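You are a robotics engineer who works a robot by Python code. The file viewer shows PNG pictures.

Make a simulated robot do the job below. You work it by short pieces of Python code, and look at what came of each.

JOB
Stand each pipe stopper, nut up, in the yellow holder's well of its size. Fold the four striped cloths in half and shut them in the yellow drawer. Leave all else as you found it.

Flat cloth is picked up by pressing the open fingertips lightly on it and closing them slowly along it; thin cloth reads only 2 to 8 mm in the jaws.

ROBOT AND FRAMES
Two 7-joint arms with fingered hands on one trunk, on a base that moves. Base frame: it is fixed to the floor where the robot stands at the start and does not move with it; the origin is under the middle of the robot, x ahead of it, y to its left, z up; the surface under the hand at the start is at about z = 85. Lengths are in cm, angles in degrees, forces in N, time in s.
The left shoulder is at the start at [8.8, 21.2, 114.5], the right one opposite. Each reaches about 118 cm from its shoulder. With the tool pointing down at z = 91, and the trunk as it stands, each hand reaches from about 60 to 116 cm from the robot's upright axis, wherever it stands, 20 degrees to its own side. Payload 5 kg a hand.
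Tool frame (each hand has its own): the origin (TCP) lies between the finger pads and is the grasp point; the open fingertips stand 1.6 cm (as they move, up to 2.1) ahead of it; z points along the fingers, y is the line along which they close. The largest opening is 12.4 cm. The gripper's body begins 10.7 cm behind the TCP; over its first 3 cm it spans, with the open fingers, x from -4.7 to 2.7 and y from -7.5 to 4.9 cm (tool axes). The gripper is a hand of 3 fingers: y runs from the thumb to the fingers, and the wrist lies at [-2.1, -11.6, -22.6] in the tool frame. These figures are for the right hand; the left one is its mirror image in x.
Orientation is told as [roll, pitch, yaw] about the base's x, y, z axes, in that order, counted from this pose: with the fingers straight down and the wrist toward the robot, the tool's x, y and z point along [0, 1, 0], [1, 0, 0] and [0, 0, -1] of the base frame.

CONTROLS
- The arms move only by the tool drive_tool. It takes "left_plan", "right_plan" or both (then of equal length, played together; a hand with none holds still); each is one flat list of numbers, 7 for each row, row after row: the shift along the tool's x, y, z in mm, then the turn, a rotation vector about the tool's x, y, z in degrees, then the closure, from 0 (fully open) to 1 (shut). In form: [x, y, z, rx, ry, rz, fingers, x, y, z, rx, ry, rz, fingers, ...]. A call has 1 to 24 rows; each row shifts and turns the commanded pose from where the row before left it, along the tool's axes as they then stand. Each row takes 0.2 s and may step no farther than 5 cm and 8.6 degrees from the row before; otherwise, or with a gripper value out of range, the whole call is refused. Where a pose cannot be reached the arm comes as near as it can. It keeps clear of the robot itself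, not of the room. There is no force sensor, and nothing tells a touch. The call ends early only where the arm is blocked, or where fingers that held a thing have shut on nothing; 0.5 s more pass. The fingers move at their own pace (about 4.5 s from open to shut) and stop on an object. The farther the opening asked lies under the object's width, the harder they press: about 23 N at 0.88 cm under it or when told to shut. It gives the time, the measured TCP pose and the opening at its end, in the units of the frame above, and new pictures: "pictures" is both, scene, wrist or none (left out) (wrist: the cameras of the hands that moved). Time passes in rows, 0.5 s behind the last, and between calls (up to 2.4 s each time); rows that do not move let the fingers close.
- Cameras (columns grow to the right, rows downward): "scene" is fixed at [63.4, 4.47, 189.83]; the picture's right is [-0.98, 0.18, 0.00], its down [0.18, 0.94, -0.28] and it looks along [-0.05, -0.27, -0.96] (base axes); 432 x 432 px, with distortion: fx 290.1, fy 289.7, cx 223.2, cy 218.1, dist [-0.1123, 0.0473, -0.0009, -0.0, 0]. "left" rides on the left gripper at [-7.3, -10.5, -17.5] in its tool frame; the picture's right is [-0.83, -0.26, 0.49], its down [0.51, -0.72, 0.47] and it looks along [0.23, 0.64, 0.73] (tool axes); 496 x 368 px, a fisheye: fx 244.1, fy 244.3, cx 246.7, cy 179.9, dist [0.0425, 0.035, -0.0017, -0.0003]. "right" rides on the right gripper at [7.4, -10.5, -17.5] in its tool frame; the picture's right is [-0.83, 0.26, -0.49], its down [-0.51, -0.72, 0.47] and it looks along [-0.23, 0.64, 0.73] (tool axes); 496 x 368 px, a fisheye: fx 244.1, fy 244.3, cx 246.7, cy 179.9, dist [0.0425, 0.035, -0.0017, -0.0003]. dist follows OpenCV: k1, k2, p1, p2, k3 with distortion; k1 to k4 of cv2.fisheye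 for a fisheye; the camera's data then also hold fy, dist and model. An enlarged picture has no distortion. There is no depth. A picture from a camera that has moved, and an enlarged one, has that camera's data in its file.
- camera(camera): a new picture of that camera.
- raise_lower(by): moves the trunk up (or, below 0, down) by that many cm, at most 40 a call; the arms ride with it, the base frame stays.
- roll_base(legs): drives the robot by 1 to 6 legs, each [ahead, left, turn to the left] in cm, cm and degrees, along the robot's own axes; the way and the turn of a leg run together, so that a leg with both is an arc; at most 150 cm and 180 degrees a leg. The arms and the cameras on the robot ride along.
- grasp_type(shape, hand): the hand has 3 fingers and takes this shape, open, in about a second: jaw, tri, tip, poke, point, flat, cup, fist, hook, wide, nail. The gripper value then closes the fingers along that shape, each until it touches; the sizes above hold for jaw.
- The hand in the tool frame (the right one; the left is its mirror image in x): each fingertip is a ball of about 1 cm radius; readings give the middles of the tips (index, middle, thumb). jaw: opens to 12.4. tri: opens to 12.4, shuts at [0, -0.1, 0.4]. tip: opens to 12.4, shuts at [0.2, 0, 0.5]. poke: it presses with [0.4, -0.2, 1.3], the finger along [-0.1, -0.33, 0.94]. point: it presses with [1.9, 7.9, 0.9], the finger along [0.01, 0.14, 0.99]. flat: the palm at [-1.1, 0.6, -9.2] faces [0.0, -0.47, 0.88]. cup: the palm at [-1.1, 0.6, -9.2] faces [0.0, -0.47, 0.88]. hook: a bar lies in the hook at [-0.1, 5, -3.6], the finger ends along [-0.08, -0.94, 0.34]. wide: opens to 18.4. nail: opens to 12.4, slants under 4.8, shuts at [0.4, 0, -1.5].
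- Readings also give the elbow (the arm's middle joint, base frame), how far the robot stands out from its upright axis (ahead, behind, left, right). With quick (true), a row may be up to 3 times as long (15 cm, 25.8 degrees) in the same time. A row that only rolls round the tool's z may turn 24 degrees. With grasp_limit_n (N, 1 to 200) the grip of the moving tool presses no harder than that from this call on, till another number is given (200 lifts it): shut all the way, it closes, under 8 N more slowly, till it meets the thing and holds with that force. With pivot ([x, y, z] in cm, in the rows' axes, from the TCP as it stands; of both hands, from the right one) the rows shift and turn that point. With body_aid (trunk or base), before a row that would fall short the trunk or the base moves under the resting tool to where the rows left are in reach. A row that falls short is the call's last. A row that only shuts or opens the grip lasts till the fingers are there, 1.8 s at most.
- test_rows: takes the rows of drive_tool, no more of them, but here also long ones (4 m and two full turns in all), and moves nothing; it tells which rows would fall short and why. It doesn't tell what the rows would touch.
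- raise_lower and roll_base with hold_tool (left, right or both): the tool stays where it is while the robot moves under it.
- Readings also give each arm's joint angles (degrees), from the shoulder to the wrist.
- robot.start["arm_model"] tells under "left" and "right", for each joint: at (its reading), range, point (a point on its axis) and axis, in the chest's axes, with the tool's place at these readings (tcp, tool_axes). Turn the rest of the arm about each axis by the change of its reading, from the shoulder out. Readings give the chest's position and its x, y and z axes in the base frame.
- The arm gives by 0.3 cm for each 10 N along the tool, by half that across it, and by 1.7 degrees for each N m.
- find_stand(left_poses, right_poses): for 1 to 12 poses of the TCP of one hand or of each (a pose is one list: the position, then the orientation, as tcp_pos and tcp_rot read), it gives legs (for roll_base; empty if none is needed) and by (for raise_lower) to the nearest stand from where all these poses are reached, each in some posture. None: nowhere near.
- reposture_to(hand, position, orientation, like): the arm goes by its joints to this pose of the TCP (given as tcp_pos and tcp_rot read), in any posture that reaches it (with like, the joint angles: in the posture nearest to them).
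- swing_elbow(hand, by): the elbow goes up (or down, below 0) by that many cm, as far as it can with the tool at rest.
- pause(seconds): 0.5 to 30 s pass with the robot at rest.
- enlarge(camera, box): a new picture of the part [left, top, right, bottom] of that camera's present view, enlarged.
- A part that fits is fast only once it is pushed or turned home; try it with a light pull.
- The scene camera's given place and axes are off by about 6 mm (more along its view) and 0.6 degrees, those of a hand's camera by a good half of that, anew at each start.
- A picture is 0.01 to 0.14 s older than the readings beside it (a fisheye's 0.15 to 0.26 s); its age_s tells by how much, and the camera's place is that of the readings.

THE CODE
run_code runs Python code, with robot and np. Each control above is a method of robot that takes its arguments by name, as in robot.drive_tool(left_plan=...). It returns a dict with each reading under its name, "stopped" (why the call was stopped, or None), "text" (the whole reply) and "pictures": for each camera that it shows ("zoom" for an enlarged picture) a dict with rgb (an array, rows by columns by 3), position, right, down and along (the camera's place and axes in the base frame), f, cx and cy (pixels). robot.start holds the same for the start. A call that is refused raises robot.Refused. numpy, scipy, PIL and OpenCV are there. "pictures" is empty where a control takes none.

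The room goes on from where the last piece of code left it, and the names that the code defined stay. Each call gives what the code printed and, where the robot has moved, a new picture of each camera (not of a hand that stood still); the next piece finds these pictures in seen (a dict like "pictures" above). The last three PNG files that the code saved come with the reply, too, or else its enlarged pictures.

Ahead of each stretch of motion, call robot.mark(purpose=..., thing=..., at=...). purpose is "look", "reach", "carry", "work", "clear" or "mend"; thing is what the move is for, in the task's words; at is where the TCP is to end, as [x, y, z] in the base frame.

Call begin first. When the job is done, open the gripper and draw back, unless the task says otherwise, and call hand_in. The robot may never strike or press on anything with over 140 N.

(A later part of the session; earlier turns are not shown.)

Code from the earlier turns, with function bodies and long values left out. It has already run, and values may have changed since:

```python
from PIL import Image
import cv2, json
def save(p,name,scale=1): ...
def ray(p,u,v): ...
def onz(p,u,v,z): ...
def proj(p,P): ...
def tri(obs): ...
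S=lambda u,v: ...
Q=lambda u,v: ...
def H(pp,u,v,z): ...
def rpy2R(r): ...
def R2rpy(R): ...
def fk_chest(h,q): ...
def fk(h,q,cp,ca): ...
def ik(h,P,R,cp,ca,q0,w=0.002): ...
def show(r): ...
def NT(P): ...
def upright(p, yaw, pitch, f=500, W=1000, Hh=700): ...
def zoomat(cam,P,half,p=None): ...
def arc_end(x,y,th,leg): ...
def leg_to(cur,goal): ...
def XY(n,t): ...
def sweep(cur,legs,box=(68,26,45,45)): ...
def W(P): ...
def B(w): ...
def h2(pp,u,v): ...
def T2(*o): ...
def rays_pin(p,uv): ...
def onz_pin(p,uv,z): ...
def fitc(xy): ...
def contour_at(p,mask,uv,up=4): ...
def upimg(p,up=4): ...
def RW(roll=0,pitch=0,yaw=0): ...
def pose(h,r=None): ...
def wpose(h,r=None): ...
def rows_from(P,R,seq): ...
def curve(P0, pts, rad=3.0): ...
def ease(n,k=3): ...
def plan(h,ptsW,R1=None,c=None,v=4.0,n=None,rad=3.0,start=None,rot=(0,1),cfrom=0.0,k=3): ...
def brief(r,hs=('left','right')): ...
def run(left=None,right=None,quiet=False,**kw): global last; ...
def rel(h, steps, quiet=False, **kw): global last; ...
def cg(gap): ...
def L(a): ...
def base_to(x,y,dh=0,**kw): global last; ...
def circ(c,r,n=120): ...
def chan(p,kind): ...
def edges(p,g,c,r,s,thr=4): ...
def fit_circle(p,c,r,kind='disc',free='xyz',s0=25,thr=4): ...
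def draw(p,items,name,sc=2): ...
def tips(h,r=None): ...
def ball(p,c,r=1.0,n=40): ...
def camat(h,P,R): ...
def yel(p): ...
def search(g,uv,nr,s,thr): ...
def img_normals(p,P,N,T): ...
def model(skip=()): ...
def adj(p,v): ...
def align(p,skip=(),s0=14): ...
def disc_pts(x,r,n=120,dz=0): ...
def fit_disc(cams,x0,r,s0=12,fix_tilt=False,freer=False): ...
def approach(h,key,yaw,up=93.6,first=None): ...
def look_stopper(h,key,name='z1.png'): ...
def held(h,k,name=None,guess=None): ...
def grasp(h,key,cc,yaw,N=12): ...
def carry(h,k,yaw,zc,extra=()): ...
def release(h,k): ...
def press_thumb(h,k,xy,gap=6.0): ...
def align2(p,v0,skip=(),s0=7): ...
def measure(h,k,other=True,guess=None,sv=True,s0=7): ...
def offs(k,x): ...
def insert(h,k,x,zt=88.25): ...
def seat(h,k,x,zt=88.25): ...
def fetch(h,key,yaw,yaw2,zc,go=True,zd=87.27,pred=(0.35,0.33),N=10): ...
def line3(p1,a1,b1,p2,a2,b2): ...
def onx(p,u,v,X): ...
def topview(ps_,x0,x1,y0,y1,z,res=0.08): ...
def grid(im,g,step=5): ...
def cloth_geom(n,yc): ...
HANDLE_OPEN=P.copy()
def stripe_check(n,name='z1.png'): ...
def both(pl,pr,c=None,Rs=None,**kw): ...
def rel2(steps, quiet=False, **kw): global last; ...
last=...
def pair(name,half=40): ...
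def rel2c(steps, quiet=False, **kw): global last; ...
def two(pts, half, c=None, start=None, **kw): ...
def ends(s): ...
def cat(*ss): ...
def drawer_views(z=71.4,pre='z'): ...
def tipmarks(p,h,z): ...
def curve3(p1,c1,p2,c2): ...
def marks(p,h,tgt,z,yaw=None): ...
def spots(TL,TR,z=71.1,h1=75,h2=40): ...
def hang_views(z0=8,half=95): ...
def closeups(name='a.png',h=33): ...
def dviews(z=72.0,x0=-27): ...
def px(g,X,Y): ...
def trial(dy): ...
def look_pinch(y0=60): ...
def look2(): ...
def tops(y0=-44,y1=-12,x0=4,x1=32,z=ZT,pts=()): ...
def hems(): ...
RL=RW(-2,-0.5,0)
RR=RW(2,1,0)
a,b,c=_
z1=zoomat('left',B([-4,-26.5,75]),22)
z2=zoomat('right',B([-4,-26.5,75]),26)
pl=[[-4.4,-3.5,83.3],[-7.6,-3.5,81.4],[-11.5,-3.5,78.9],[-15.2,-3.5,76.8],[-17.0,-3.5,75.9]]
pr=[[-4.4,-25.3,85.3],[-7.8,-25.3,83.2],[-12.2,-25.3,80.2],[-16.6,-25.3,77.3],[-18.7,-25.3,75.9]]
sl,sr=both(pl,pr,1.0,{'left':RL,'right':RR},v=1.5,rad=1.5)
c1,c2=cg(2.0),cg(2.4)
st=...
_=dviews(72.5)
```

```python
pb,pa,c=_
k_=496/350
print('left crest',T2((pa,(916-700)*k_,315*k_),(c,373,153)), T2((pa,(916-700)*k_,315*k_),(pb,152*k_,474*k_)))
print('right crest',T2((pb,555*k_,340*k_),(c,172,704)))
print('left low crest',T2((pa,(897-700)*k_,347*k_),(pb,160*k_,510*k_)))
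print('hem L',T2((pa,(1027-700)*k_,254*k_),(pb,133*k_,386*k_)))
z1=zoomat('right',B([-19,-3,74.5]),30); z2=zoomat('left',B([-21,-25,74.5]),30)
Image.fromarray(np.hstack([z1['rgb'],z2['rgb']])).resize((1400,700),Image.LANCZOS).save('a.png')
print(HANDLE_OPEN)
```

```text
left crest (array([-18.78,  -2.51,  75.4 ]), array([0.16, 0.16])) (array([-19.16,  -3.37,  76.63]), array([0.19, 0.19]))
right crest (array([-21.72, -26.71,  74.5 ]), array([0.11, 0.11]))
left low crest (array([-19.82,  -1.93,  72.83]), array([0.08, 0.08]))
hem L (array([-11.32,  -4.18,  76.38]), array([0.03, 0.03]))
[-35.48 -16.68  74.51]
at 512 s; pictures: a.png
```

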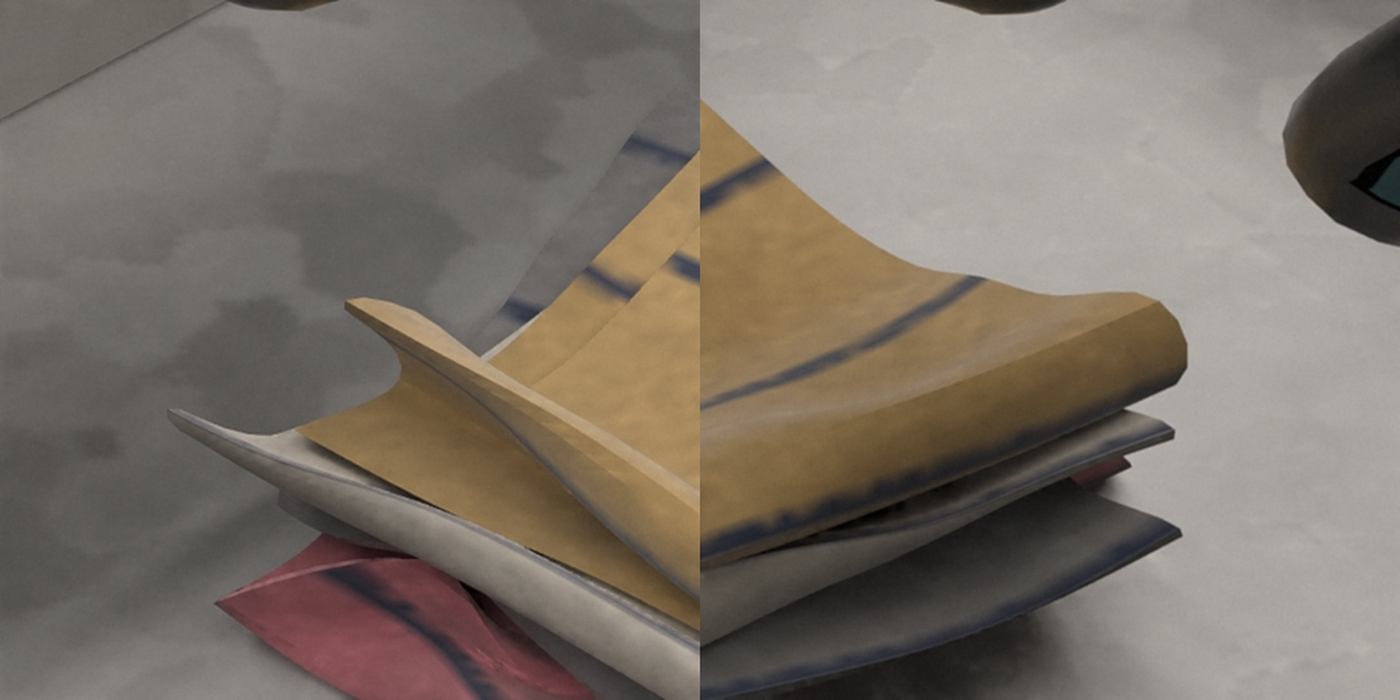

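```python
Rh=RW(0,-45,0); zt_=np.array([0.707,0,-0.707])
HO=np.array(HANDLE_OPEN); HC=np.array([-2.9,-16.55,74.55])
pr_=robot.camera(camera='right')['pictures']['right']; pl_=robot.camera(camera='left')['pictures']['left']
ims=[]
for p in (pl_,pr_):
    im=cv2.resize(p['rgb'],None,fx=2,fy=2,interpolation=cv2.INTER_CUBIC).copy()
    for dy in (-6,-3,0,3,6):
        u,v=proj(p,B(HO+[0.3,dy,-0.3]))[0]; cv2.circle(im,(int(u*2+.5),int(v*2+.5)),3,(255,0,0),-1)
    ims.append(im)
Image.fromarray(np.hstack(ims)).save('a.png')
def test(sl=None,sr=None):
    kw={}
    if sl: kw['left_plan']=[float(x) for x in rows_from(*pose('left'),sl).ravel()]
    if sr: kw['right_plan']=[float(x) for x in rows_from(*pose('right'),sr).ravel()]
    t=robot.test_rows(**kw); print(len(sr or sl),t['text'].split('\n')[0][:400]); return t['text'].startswith('every')
for pit in (-45,-35):
    Rp=RW(0,pit,0); z_=np.array([-np.sin(np.radians(pit)),0,-np.cos(np.radians(pit))])
    sr=plan('right',[[-24,-23,89],[-38,-18,88],HO-z_*6,HO],Rp,cg(3.6),v=4.8,rad=4,rot=(0,0.8))
    test(None,sr)
print(last['stands out'],last['right_joints'] if 'right_joints' in last else [k for k in last])
```

```text
10 every row is in reach
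10 every row is in reach
[60.0, 26.0, 57.0, 66.0] ['stopped', 'text', 'time_s', 'left_tcp_pos', 'left_tcp_rot', 'left_finger_gap', 'left_shape', 'left_fingertips', 'left_joint angles', 'left_elbow', 'right_tcp_pos', 'right_tcp_rot', 'right_finger_gap', 'right_shape', 'right_fingertips', 'right_joint angles', 'right_elbow', "left joints allow a turn about the tool's z of", "right joints allow a turn about the tool's z of", 'trunk travel left (down, up)', 'robot x, y, heading', 'stands out', 'chest position', 'chest axes', 'pictures']
at 512 s; pictures: scene, a.png
```

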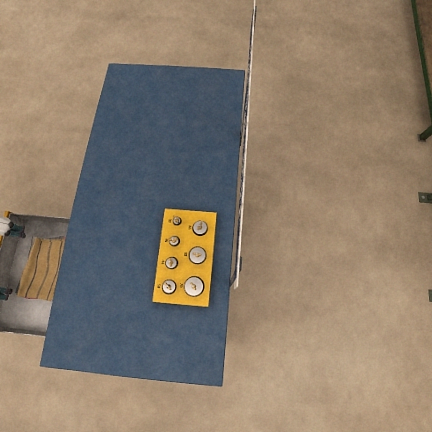

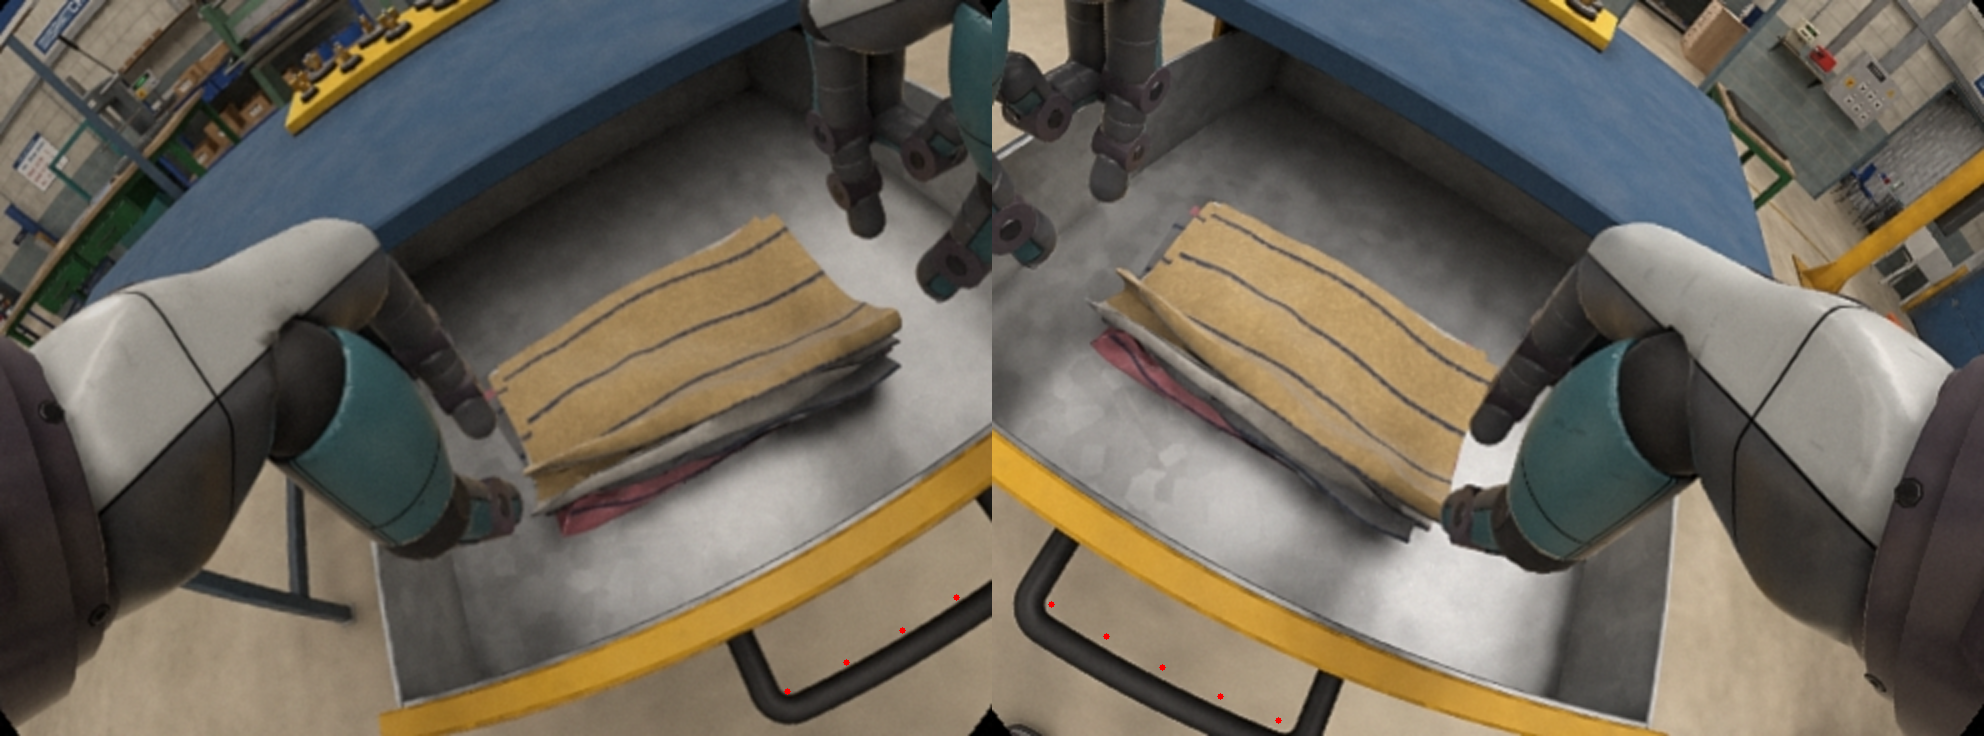

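```python
print(T2((pl_,783,706),(pr_,1030-992,607)))
print('post root',T2((pl_,741,634),(pr_,1064-992,537)))
for z in (74,75,76):
    print(z,[W(H(pl_,u,v,z)).round(1) for u,v in ((850,683),(950,625))],[W(H(pr_,u-992,v,z)).round(1) for u,v in ((1100,657),(1200,710))])
print('panel top outer',[W(H(pr_,u-992,v,81.5)).round(1) for u,v in ((1064,532),(1340,680))])
```

```text
(array([-35.61, -10.2 ,  75.3 ]), array([0.06, 0.06]))
post root (array([-31.99,  -9.86,  75.45]), array([0.21, 0.21]))
74 [array([-36.1, -13.4,  74. ]), array([-36.1, -18.8,  74. ])] [array([-36.2, -13.8,  74. ]), array([-36.2, -19.1,  74. ])]
75 [array([-36. , -13.3,  75. ]), array([-36. , -18.5,  75. ])] [array([-36., -14.,  75.]), array([-36. , -19.1,  75. ])]
76 [array([-35.8, -13.2,  76. ]), array([-35.8, -18.2,  76. ])] [array([-35.8, -14.2,  76. ]), array([-35.9, -19.1,  76. ])]
panel top outer [array([-31.9, -11.9,  81.5]), array([-32. , -23.1,  81.5])]
at 512 s; pictures: none, as the robot has not moved
```

```python
HG=np.array([-35.7,-16.65,74.7])
robot.mark(purpose='reach',thing='yellow drawer',at=L(B(HG)))
sr=plan('right',[[-24,-23,89.5],[-39,-17.5,88.5],HG-zt_*6.5,HG-zt_*3.0],Rh,cg(3.8),v=4.0,rad=4,rot=(0.05,0.75))
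sl=plan('left',[[-22.5,-1,94],[-28,14,100]],RW(0,-15,0),0.0,n=len(sr),rad=5,cfrom=0.45)
if test(sl,sr):
    r=run(left=sl,right=sr,grasp_limit_n=20)
    print(W(tips('right')))
    p=zoomat('right',B(HG),70); im=cv2.resize(p['rgb'],None,fx=1.6,fy=1.6).copy()
    for dy in (-3,0,3):
        u,v=proj(p,B([-36,-16.65+dy,75.0]))[0]; cv2.circle(im,(int(u*1.6),int(v*1.6)),3,(255,0,0),-1)
    Image.fromarray(im).save('a.png')
```

```text
11 left hand would fall short: row 9, 10, 11 (row 9: joint 4 at its end (1 is at the shoulder); short by 1.6 cm and 1.0 degrees; the last pose is in reach with the trunk moved by -50.0 cm; with body_aid the robot looks for a place from which the rows are in reach)
at 512 s; pictures: scene
```

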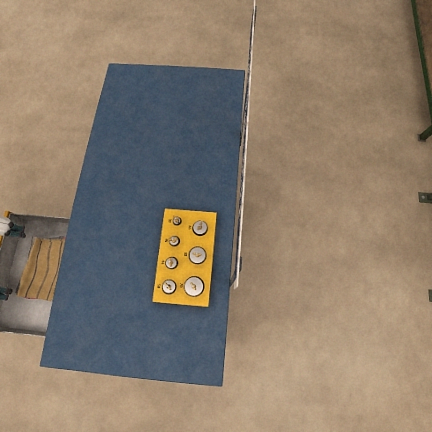

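```python
sl=plan('left',[[-21.5,-1.5,93],[-20,15,97]],RW(0,-10,0),0.0,n=len(sr),rad=5,cfrom=0.45)
if test(sl,sr):
    r=run(left=sl,right=sr,grasp_limit_n=20)
    print(W(tips('right')))
    p=zoomat('right',B(HG),70); im=cv2.resize(p['rgb'],None,fx=1.6,fy=1.6).copy()
    for dy in (-3,0,3):
        u,v=proj(p,B([-36,-16.65+dy,75.0]))[0]; cv2.circle(im,(int(u*1.6),int(v*1.6)),3,(255,0,0),-1)
    Image.fromarray(im).save('a.png')
```

```text
11 every row is in reach
left W [-19.9   14.98  97.06] [ 0.2 -9.9 -0.3] gap 10.98 elbow [-54.  57. 124.] t 514.8
right W [-37.76 -16.74  76.81] [ -0.1 -45.   -0.1] gap 3.39 elbow [-76. -58.  98.] t 514.8
[[-35.47 -16.58  78.43]
 [-42.05 -18.04  80.55]
 [-39.61 -16.74  74.39]]
at 515 s; pictures: scene, right, left, a.png
```

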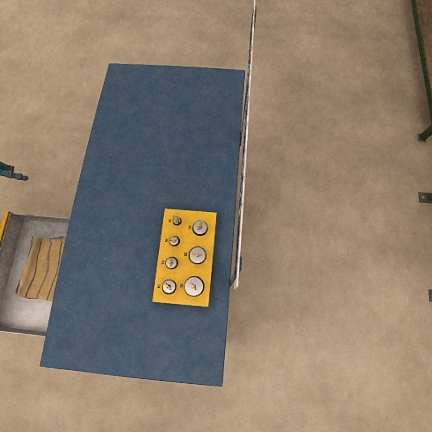

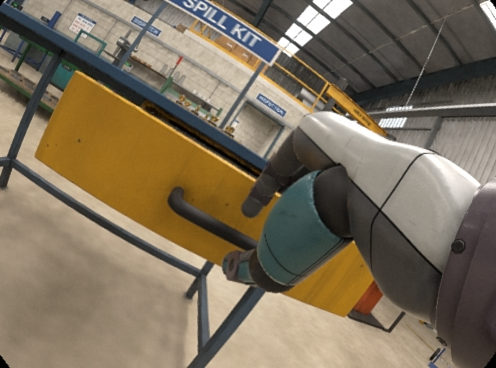

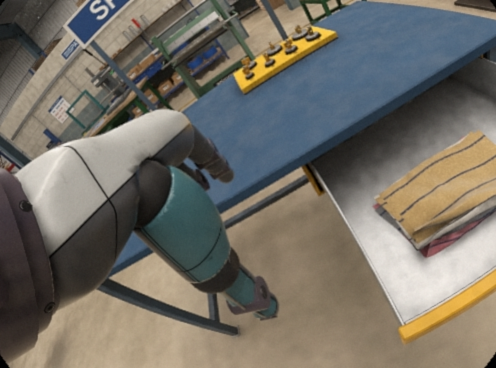

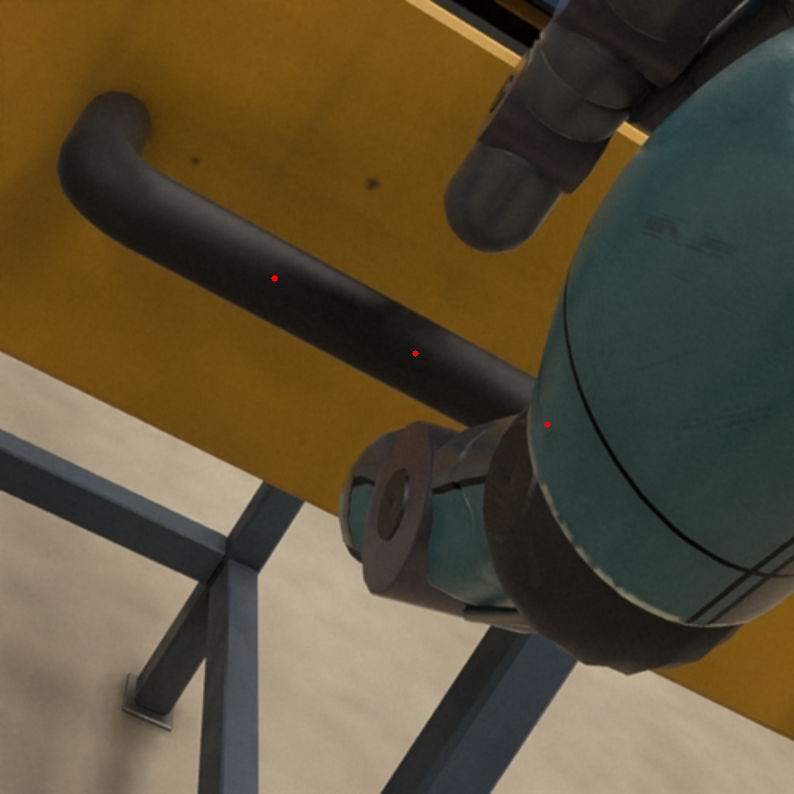

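```python
HG=np.array([-35.85,-16.65,74.85])
s=plan('right',[HG],Rh,cg(3.0),v=1.4,k=2)
s+=[(s[-1][0],s[-1][1],1.0)]*2
r=run(right=s,grasp_limit_n=20)
print(W(tips('right')))
if not r['stopped'] and 0.8<r['right_finger_gap']<2.5:
    robot.mark(purpose='work',thing='yellow drawer',at=L(B([-3.1,-16.55,74.85])))
    s=plan('right',[[-19,-16.6,74.85]],Rh,1.0,v=2.2)
    r=run(right=s)
    p=zoomat('left',B([-8,-14,76]),110); save(p,'a.png',2)
```

```text
right W [-35.69 -16.64  74.65] [ -0.1 -45.    0.2] gap 0.45 elbow [-75. -57.  98.] t 519.9
[[-34.59 -16.24  75.07]
 [-40.76 -17.95  79.04]
 [-36.17 -16.6   73.78]]
at 520 s; pictures: scene, right
```

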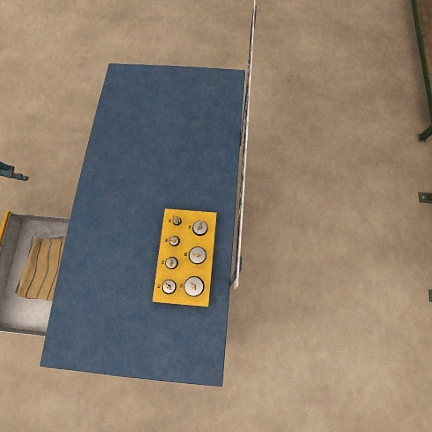

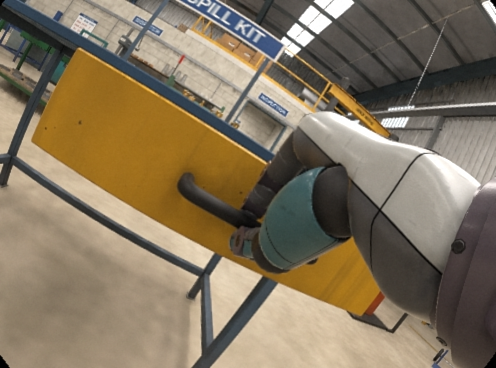

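```python
p=zoomat('right',B(HG),55); im=cv2.resize(p['rgb'],None,fx=1.6,fy=1.6).copy()
for dy in (0,3,6.4):
    u,v=proj(p,B([-36,-16.65+dy,75.0]))[0]; cv2.circle(im,(int(u*1.6),int(v*1.6)),3,(255,0,0),-1)
Image.fromarray(im).save('a.png')
c=zoomat('scene',B([-20,-14,78]),45); save(c,'c.png',2)
```

```text
at 522 s; pictures: a.png, c.png
```

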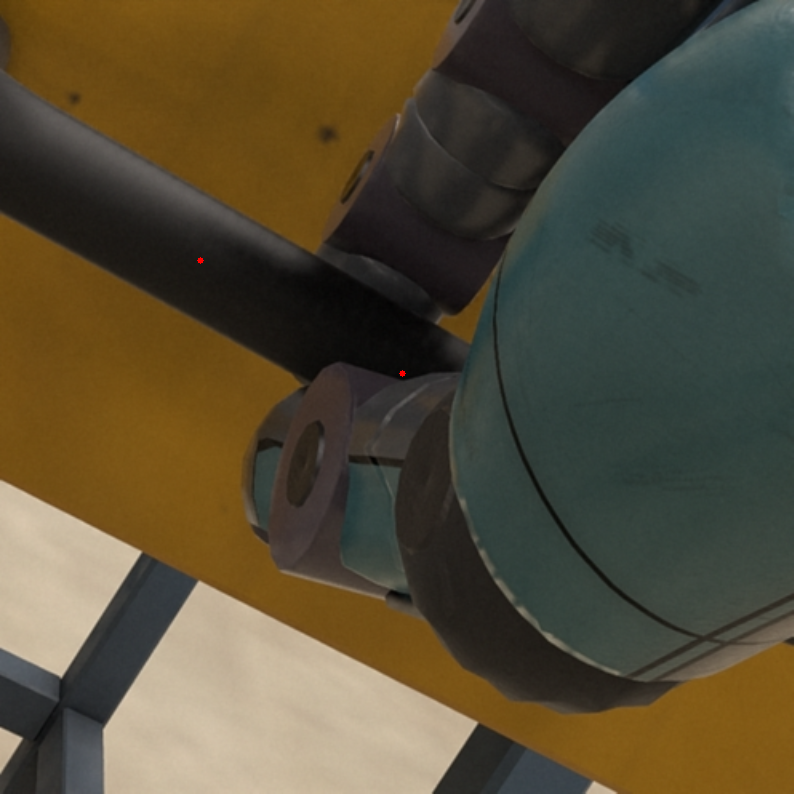

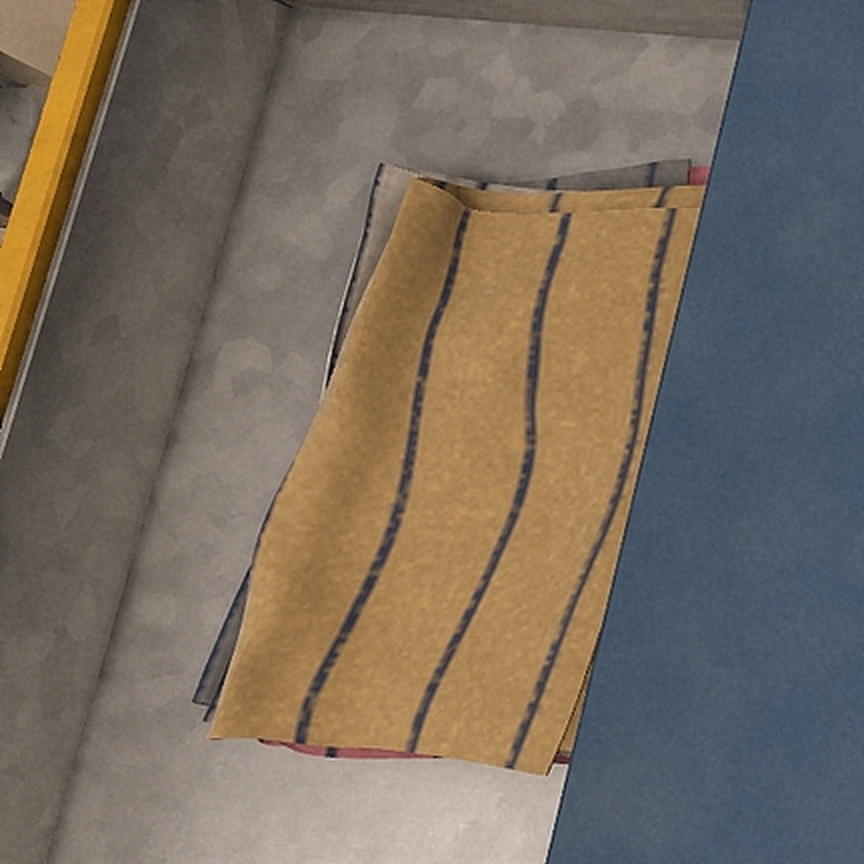

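```python
robot.mark(purpose='work',thing='yellow drawer',at=L(B([-3.1,-16.55,74.65])))
s=plan('right',[[-19,-16.6,74.65]],Rh,1.0,v=2.2)
r=run(right=s)
p=zoomat('left',B([-8,-14,76]),110); save(p,'a.png',2)
```

```text
right W [-19.26 -16.62  74.48] [ -0.3 -45.1   0.3] gap 0.25 elbow [-66. -54.  96.] t 524.8
at 525 s; pictures: scene, right, a.png
```

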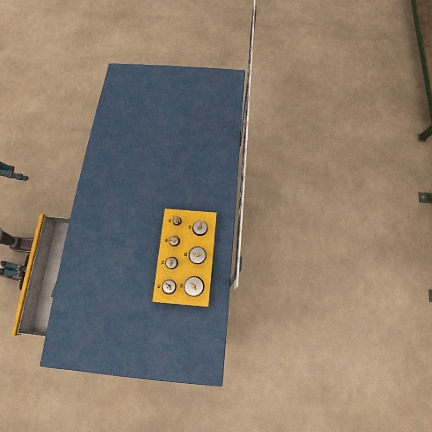

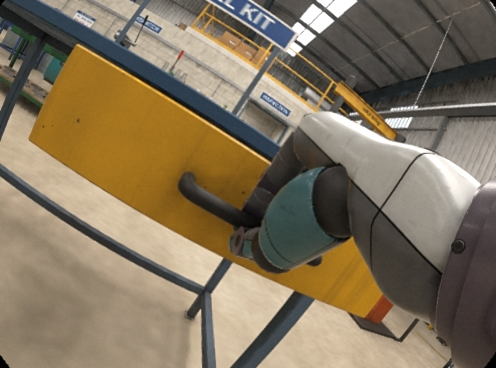

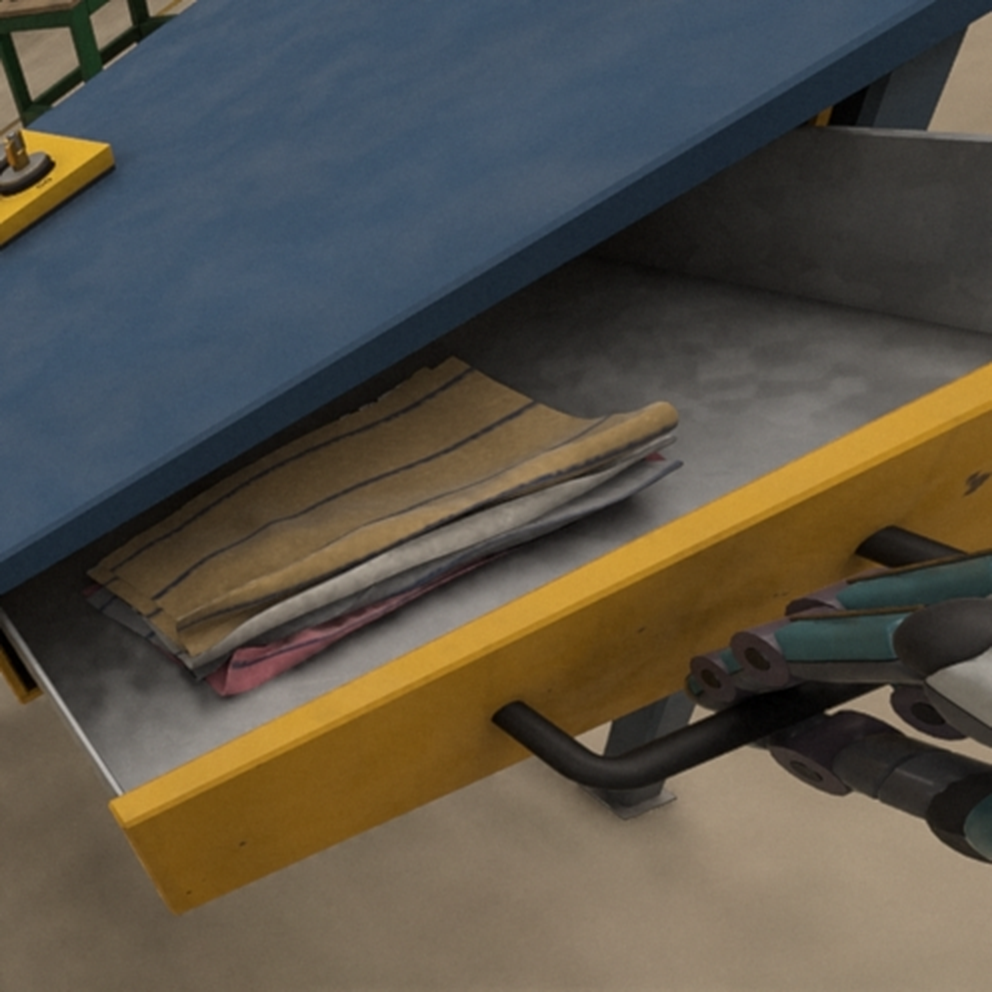

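```python
s=plan('right',[[-3.0,-16.55,74.6]],Rh,1.0,v=2.0,k=4)
r=run(right=s)
p=zoomat('left',B([0,-8,79]),100); save(p,'a.png',2)
c=zoomat('scene',B([-2,-16,80]),60); save(c,'c.png',2)
```

```text
right W [ -2.92 -16.58  74.47] [  0.3 -45.    0. ] gap 0.39 elbow [-57. -49.  96.] t 529.5
at 530 s; pictures: scene, right, a.png, c.png
```

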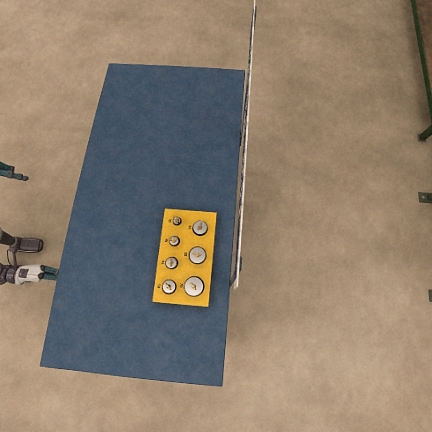

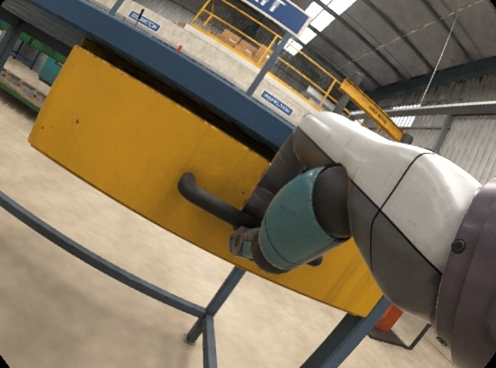

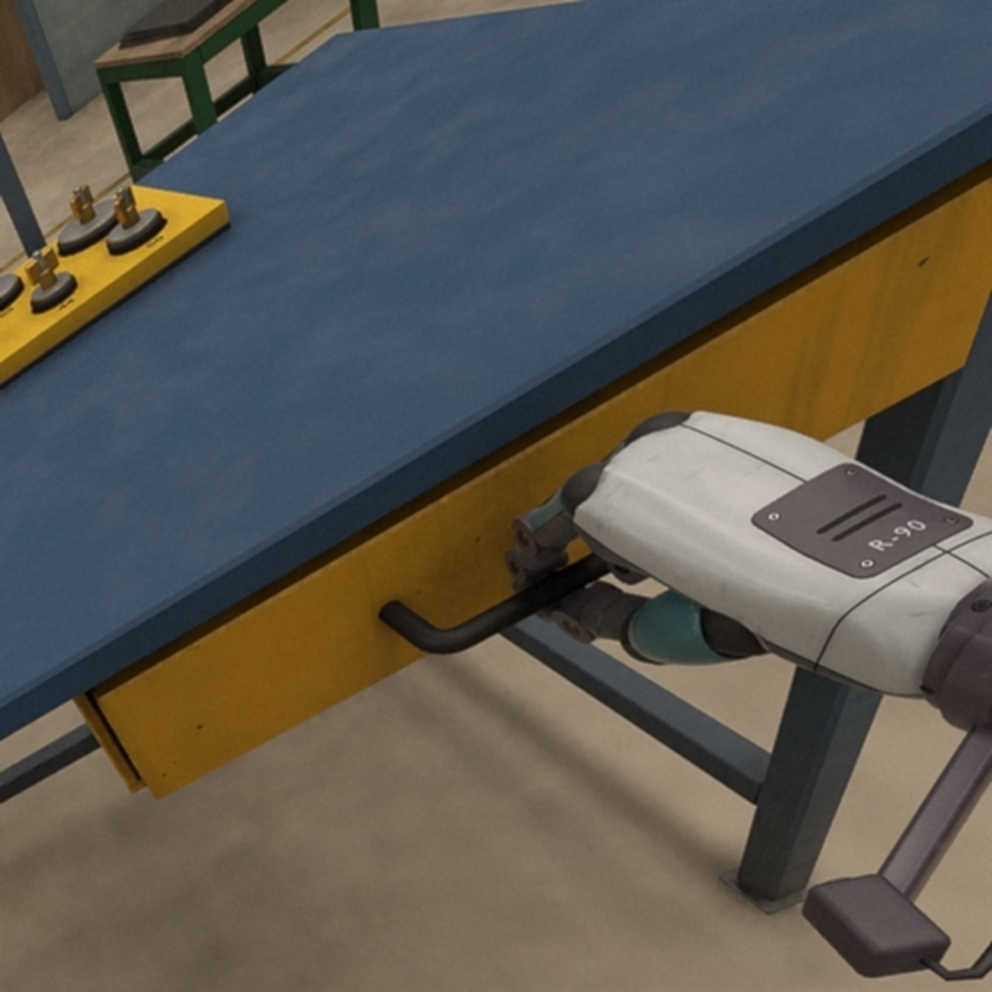

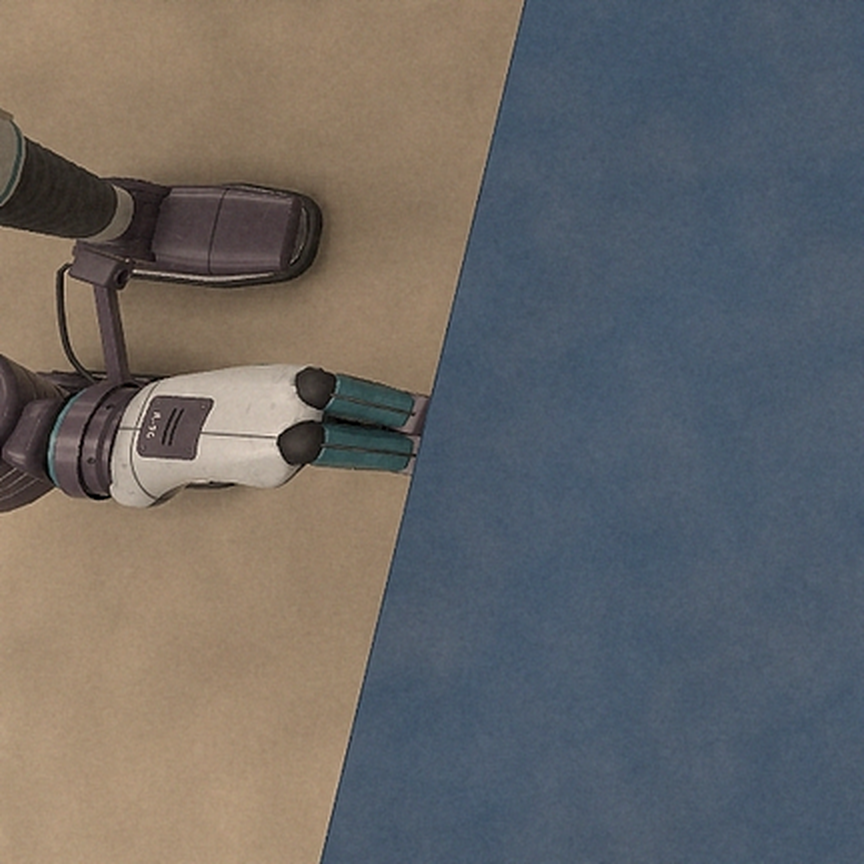

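```python
q1=zoomat('left',B([0.5,6.5,72]),22)
r=rel('right',[(0.2,0,0,1.0),(0.2,0,0,1.0)])
q2=zoomat('left',B([0.5,6.5,72]),22)
Image.fromarray(np.hstack([q1['rgb'],q2['rgb']])).resize((1400,700),Image.LANCZOS).save('a.png')
for q in (q1,q2): print(proj(q,B([0.5,6.5,72])),proj(q,B([0.9,6.5,72])),q['rgb'].shape)
```

```text
right W [ -2.57 -16.6   74.47] [  0.3 -45.1   0. ] gap 0.39 elbow [-56. -49.  96.] t 533.2
[[245.33 249.19]] [[239.05 239.47]] (496, 496, 3)
[[245.48 249.19]] [[239.2  239.47]] (496, 496, 3)
at 533 s; pictures: scene, right, a.png
```

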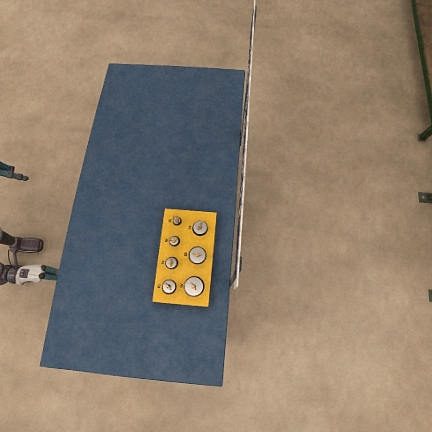

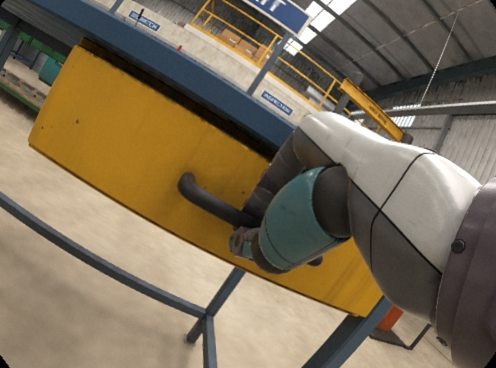

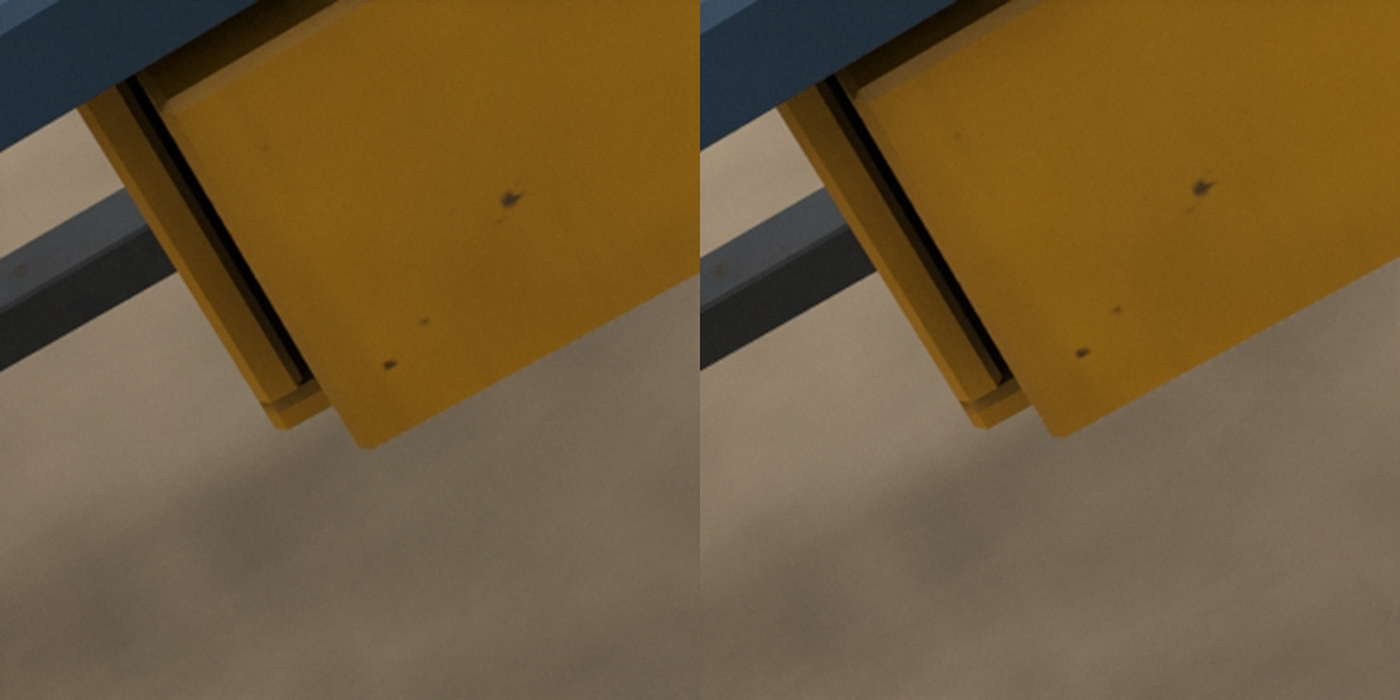

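```python
r=rel('right',[(0.25,0,0,1.0),(0.25,0,0,1.0)])
q3=zoomat('left',B([0.5,6.5,72]),22)
Image.fromarray(np.hstack([q2['rgb'],q3['rgb']])).resize((1400,700),Image.LANCZOS).save('a.png')
```

```text
right W [ -2.17 -16.57  74.47] [  0.3 -45.1   0. ] gap 0.42 elbow [-56. -49.  96.] t 535.7
at 536 s; pictures: scene, right, a.png
```

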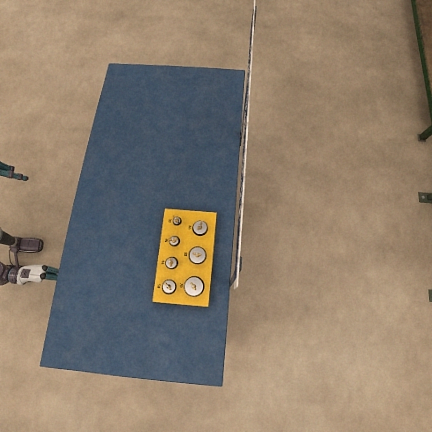

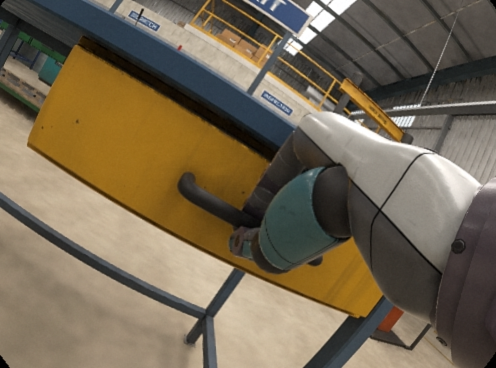

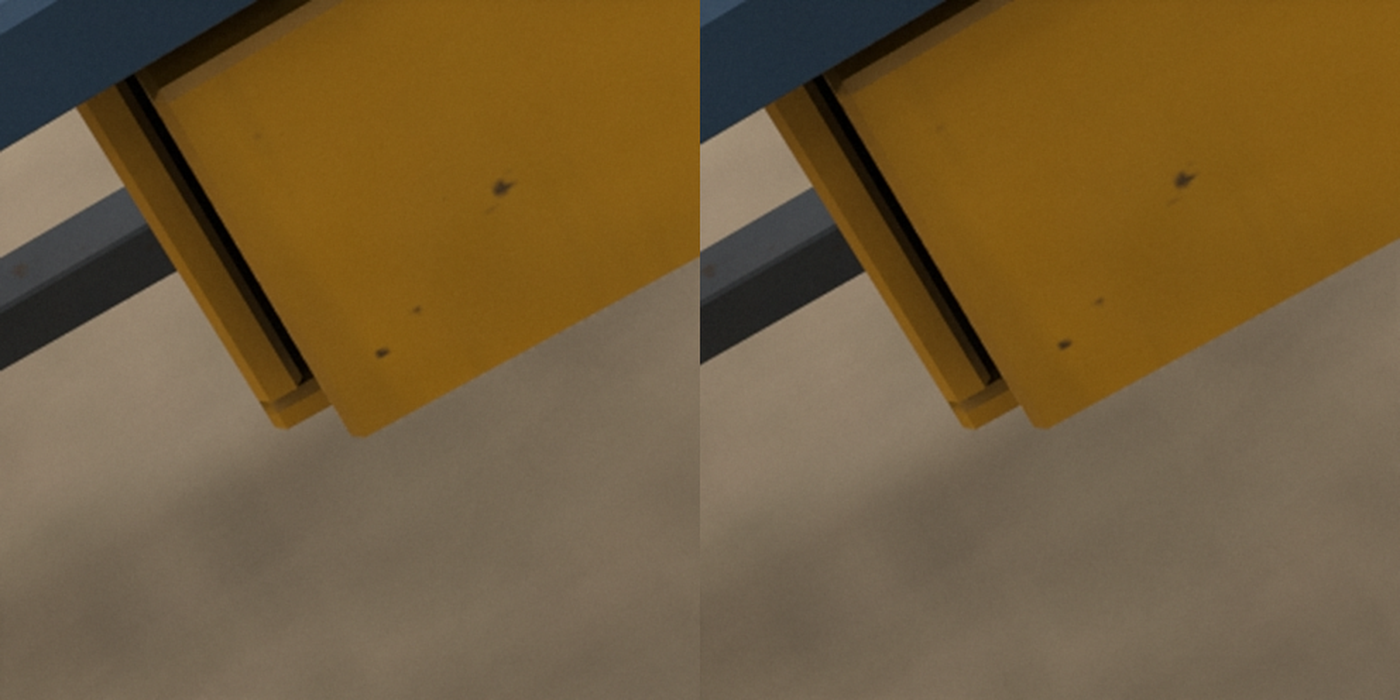

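```python
r=rel('right',[(0.15,0,0,1.0),(0.15,0,0,1.0)])
q4=zoomat('left',B([0.5,6.5,72]),22)
Image.fromarray(np.hstack([q3['rgb'],q4['rgb']])).resize((1400,700),Image.LANCZOS).save('a.png')
```

```text
right W [ -2.06 -16.55  74.45] [  0.2 -45.1   0.1] gap 0.42 elbow [-56. -48.  96.] t 538.4
at 538 s; pictures: scene, a.png
```

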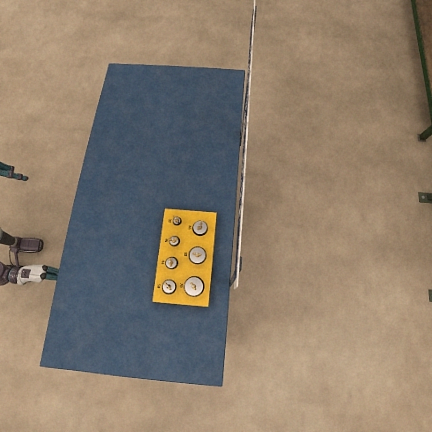

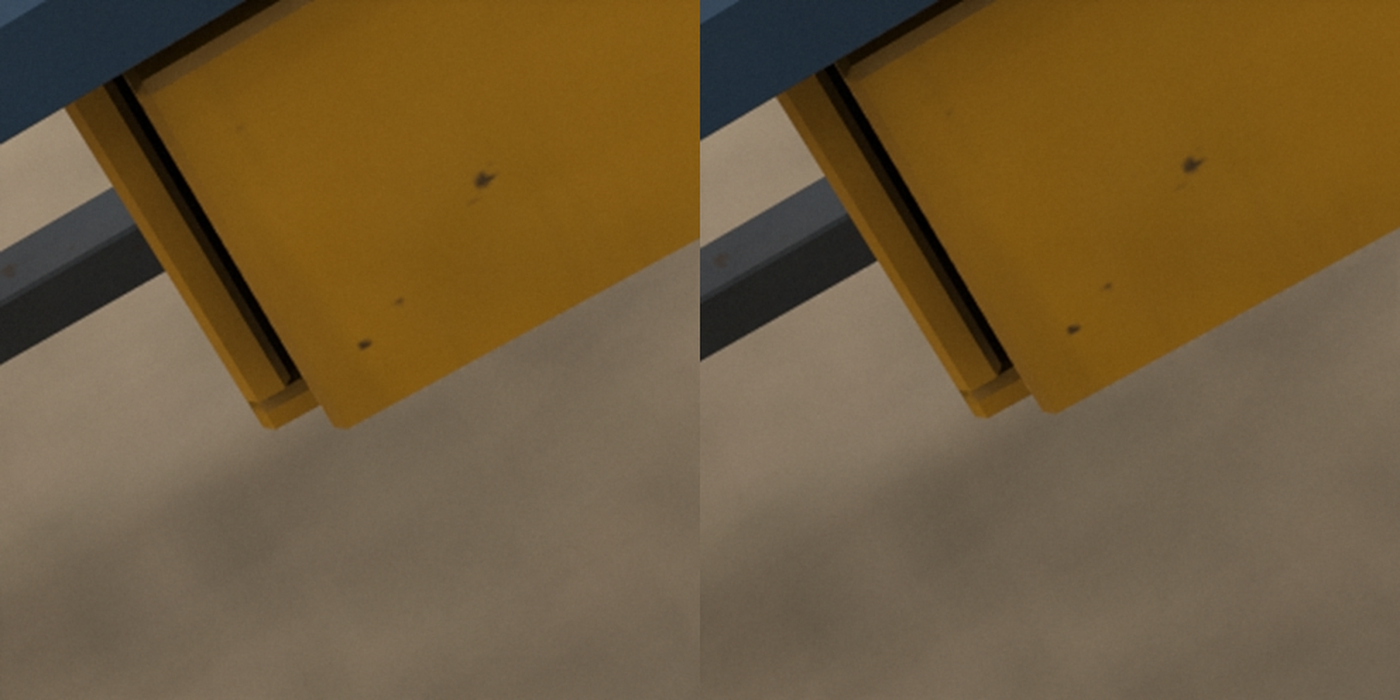

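```python
robot.mark(purpose='clear',thing='yellow drawer',at=L(B([-22,-27,92])))
c_=cg(3.4)
r=rel('right',[(-0.35,0,0,1.0),(0,0,0,c_),(-0.6,0,0,c_),(-1.0,0,1.0,c_),(-1.8,0,1.8,c_),(-2.0,0,2.0,c_)])
if not r['stopped']:
    sr=plan('right',[[-14,-19,85],[-22,-27,92]],RW(0,-25,0),0.0,v=3.6,rad=4,cfrom=0.2)
    if test(None,sr): r=run(right=sr+[sr[-1]]*2)
q5=zoomat('left',B([0.5,6.5,72]),22)
Image.fromarray(np.hstack([q4['rgb'],q5['rgb']])).resize((1400,700),Image.LANCZOS).save('a.png')
z1=zoomat('left',B([46.5,-6,88]),42); z2=zoomat('right',B([46.5,-6,88]),42)
Image.fromarray(np.hstack([z1['rgb'],z2['rgb']])).resize((1600,800),Image.LANCZOS).save('b.png')
c=zoomat('scene',B([46.5,-6,88]),55); save(c,'c.png',2)
```

```text
right W [ -7.46 -16.52  79.83] [  0.4 -45.   -0.2] gap 3.67 elbow [-59. -52.  97.] t 541.7
9 every row is in reach
right W [-21.96 -26.98  91.96] [  0.1 -25.   -0.3] gap 11.14 elbow [-64. -67. 110.] t 544.6
at 547 s; pictures: scene, right, a.png, b.png, c.png
```

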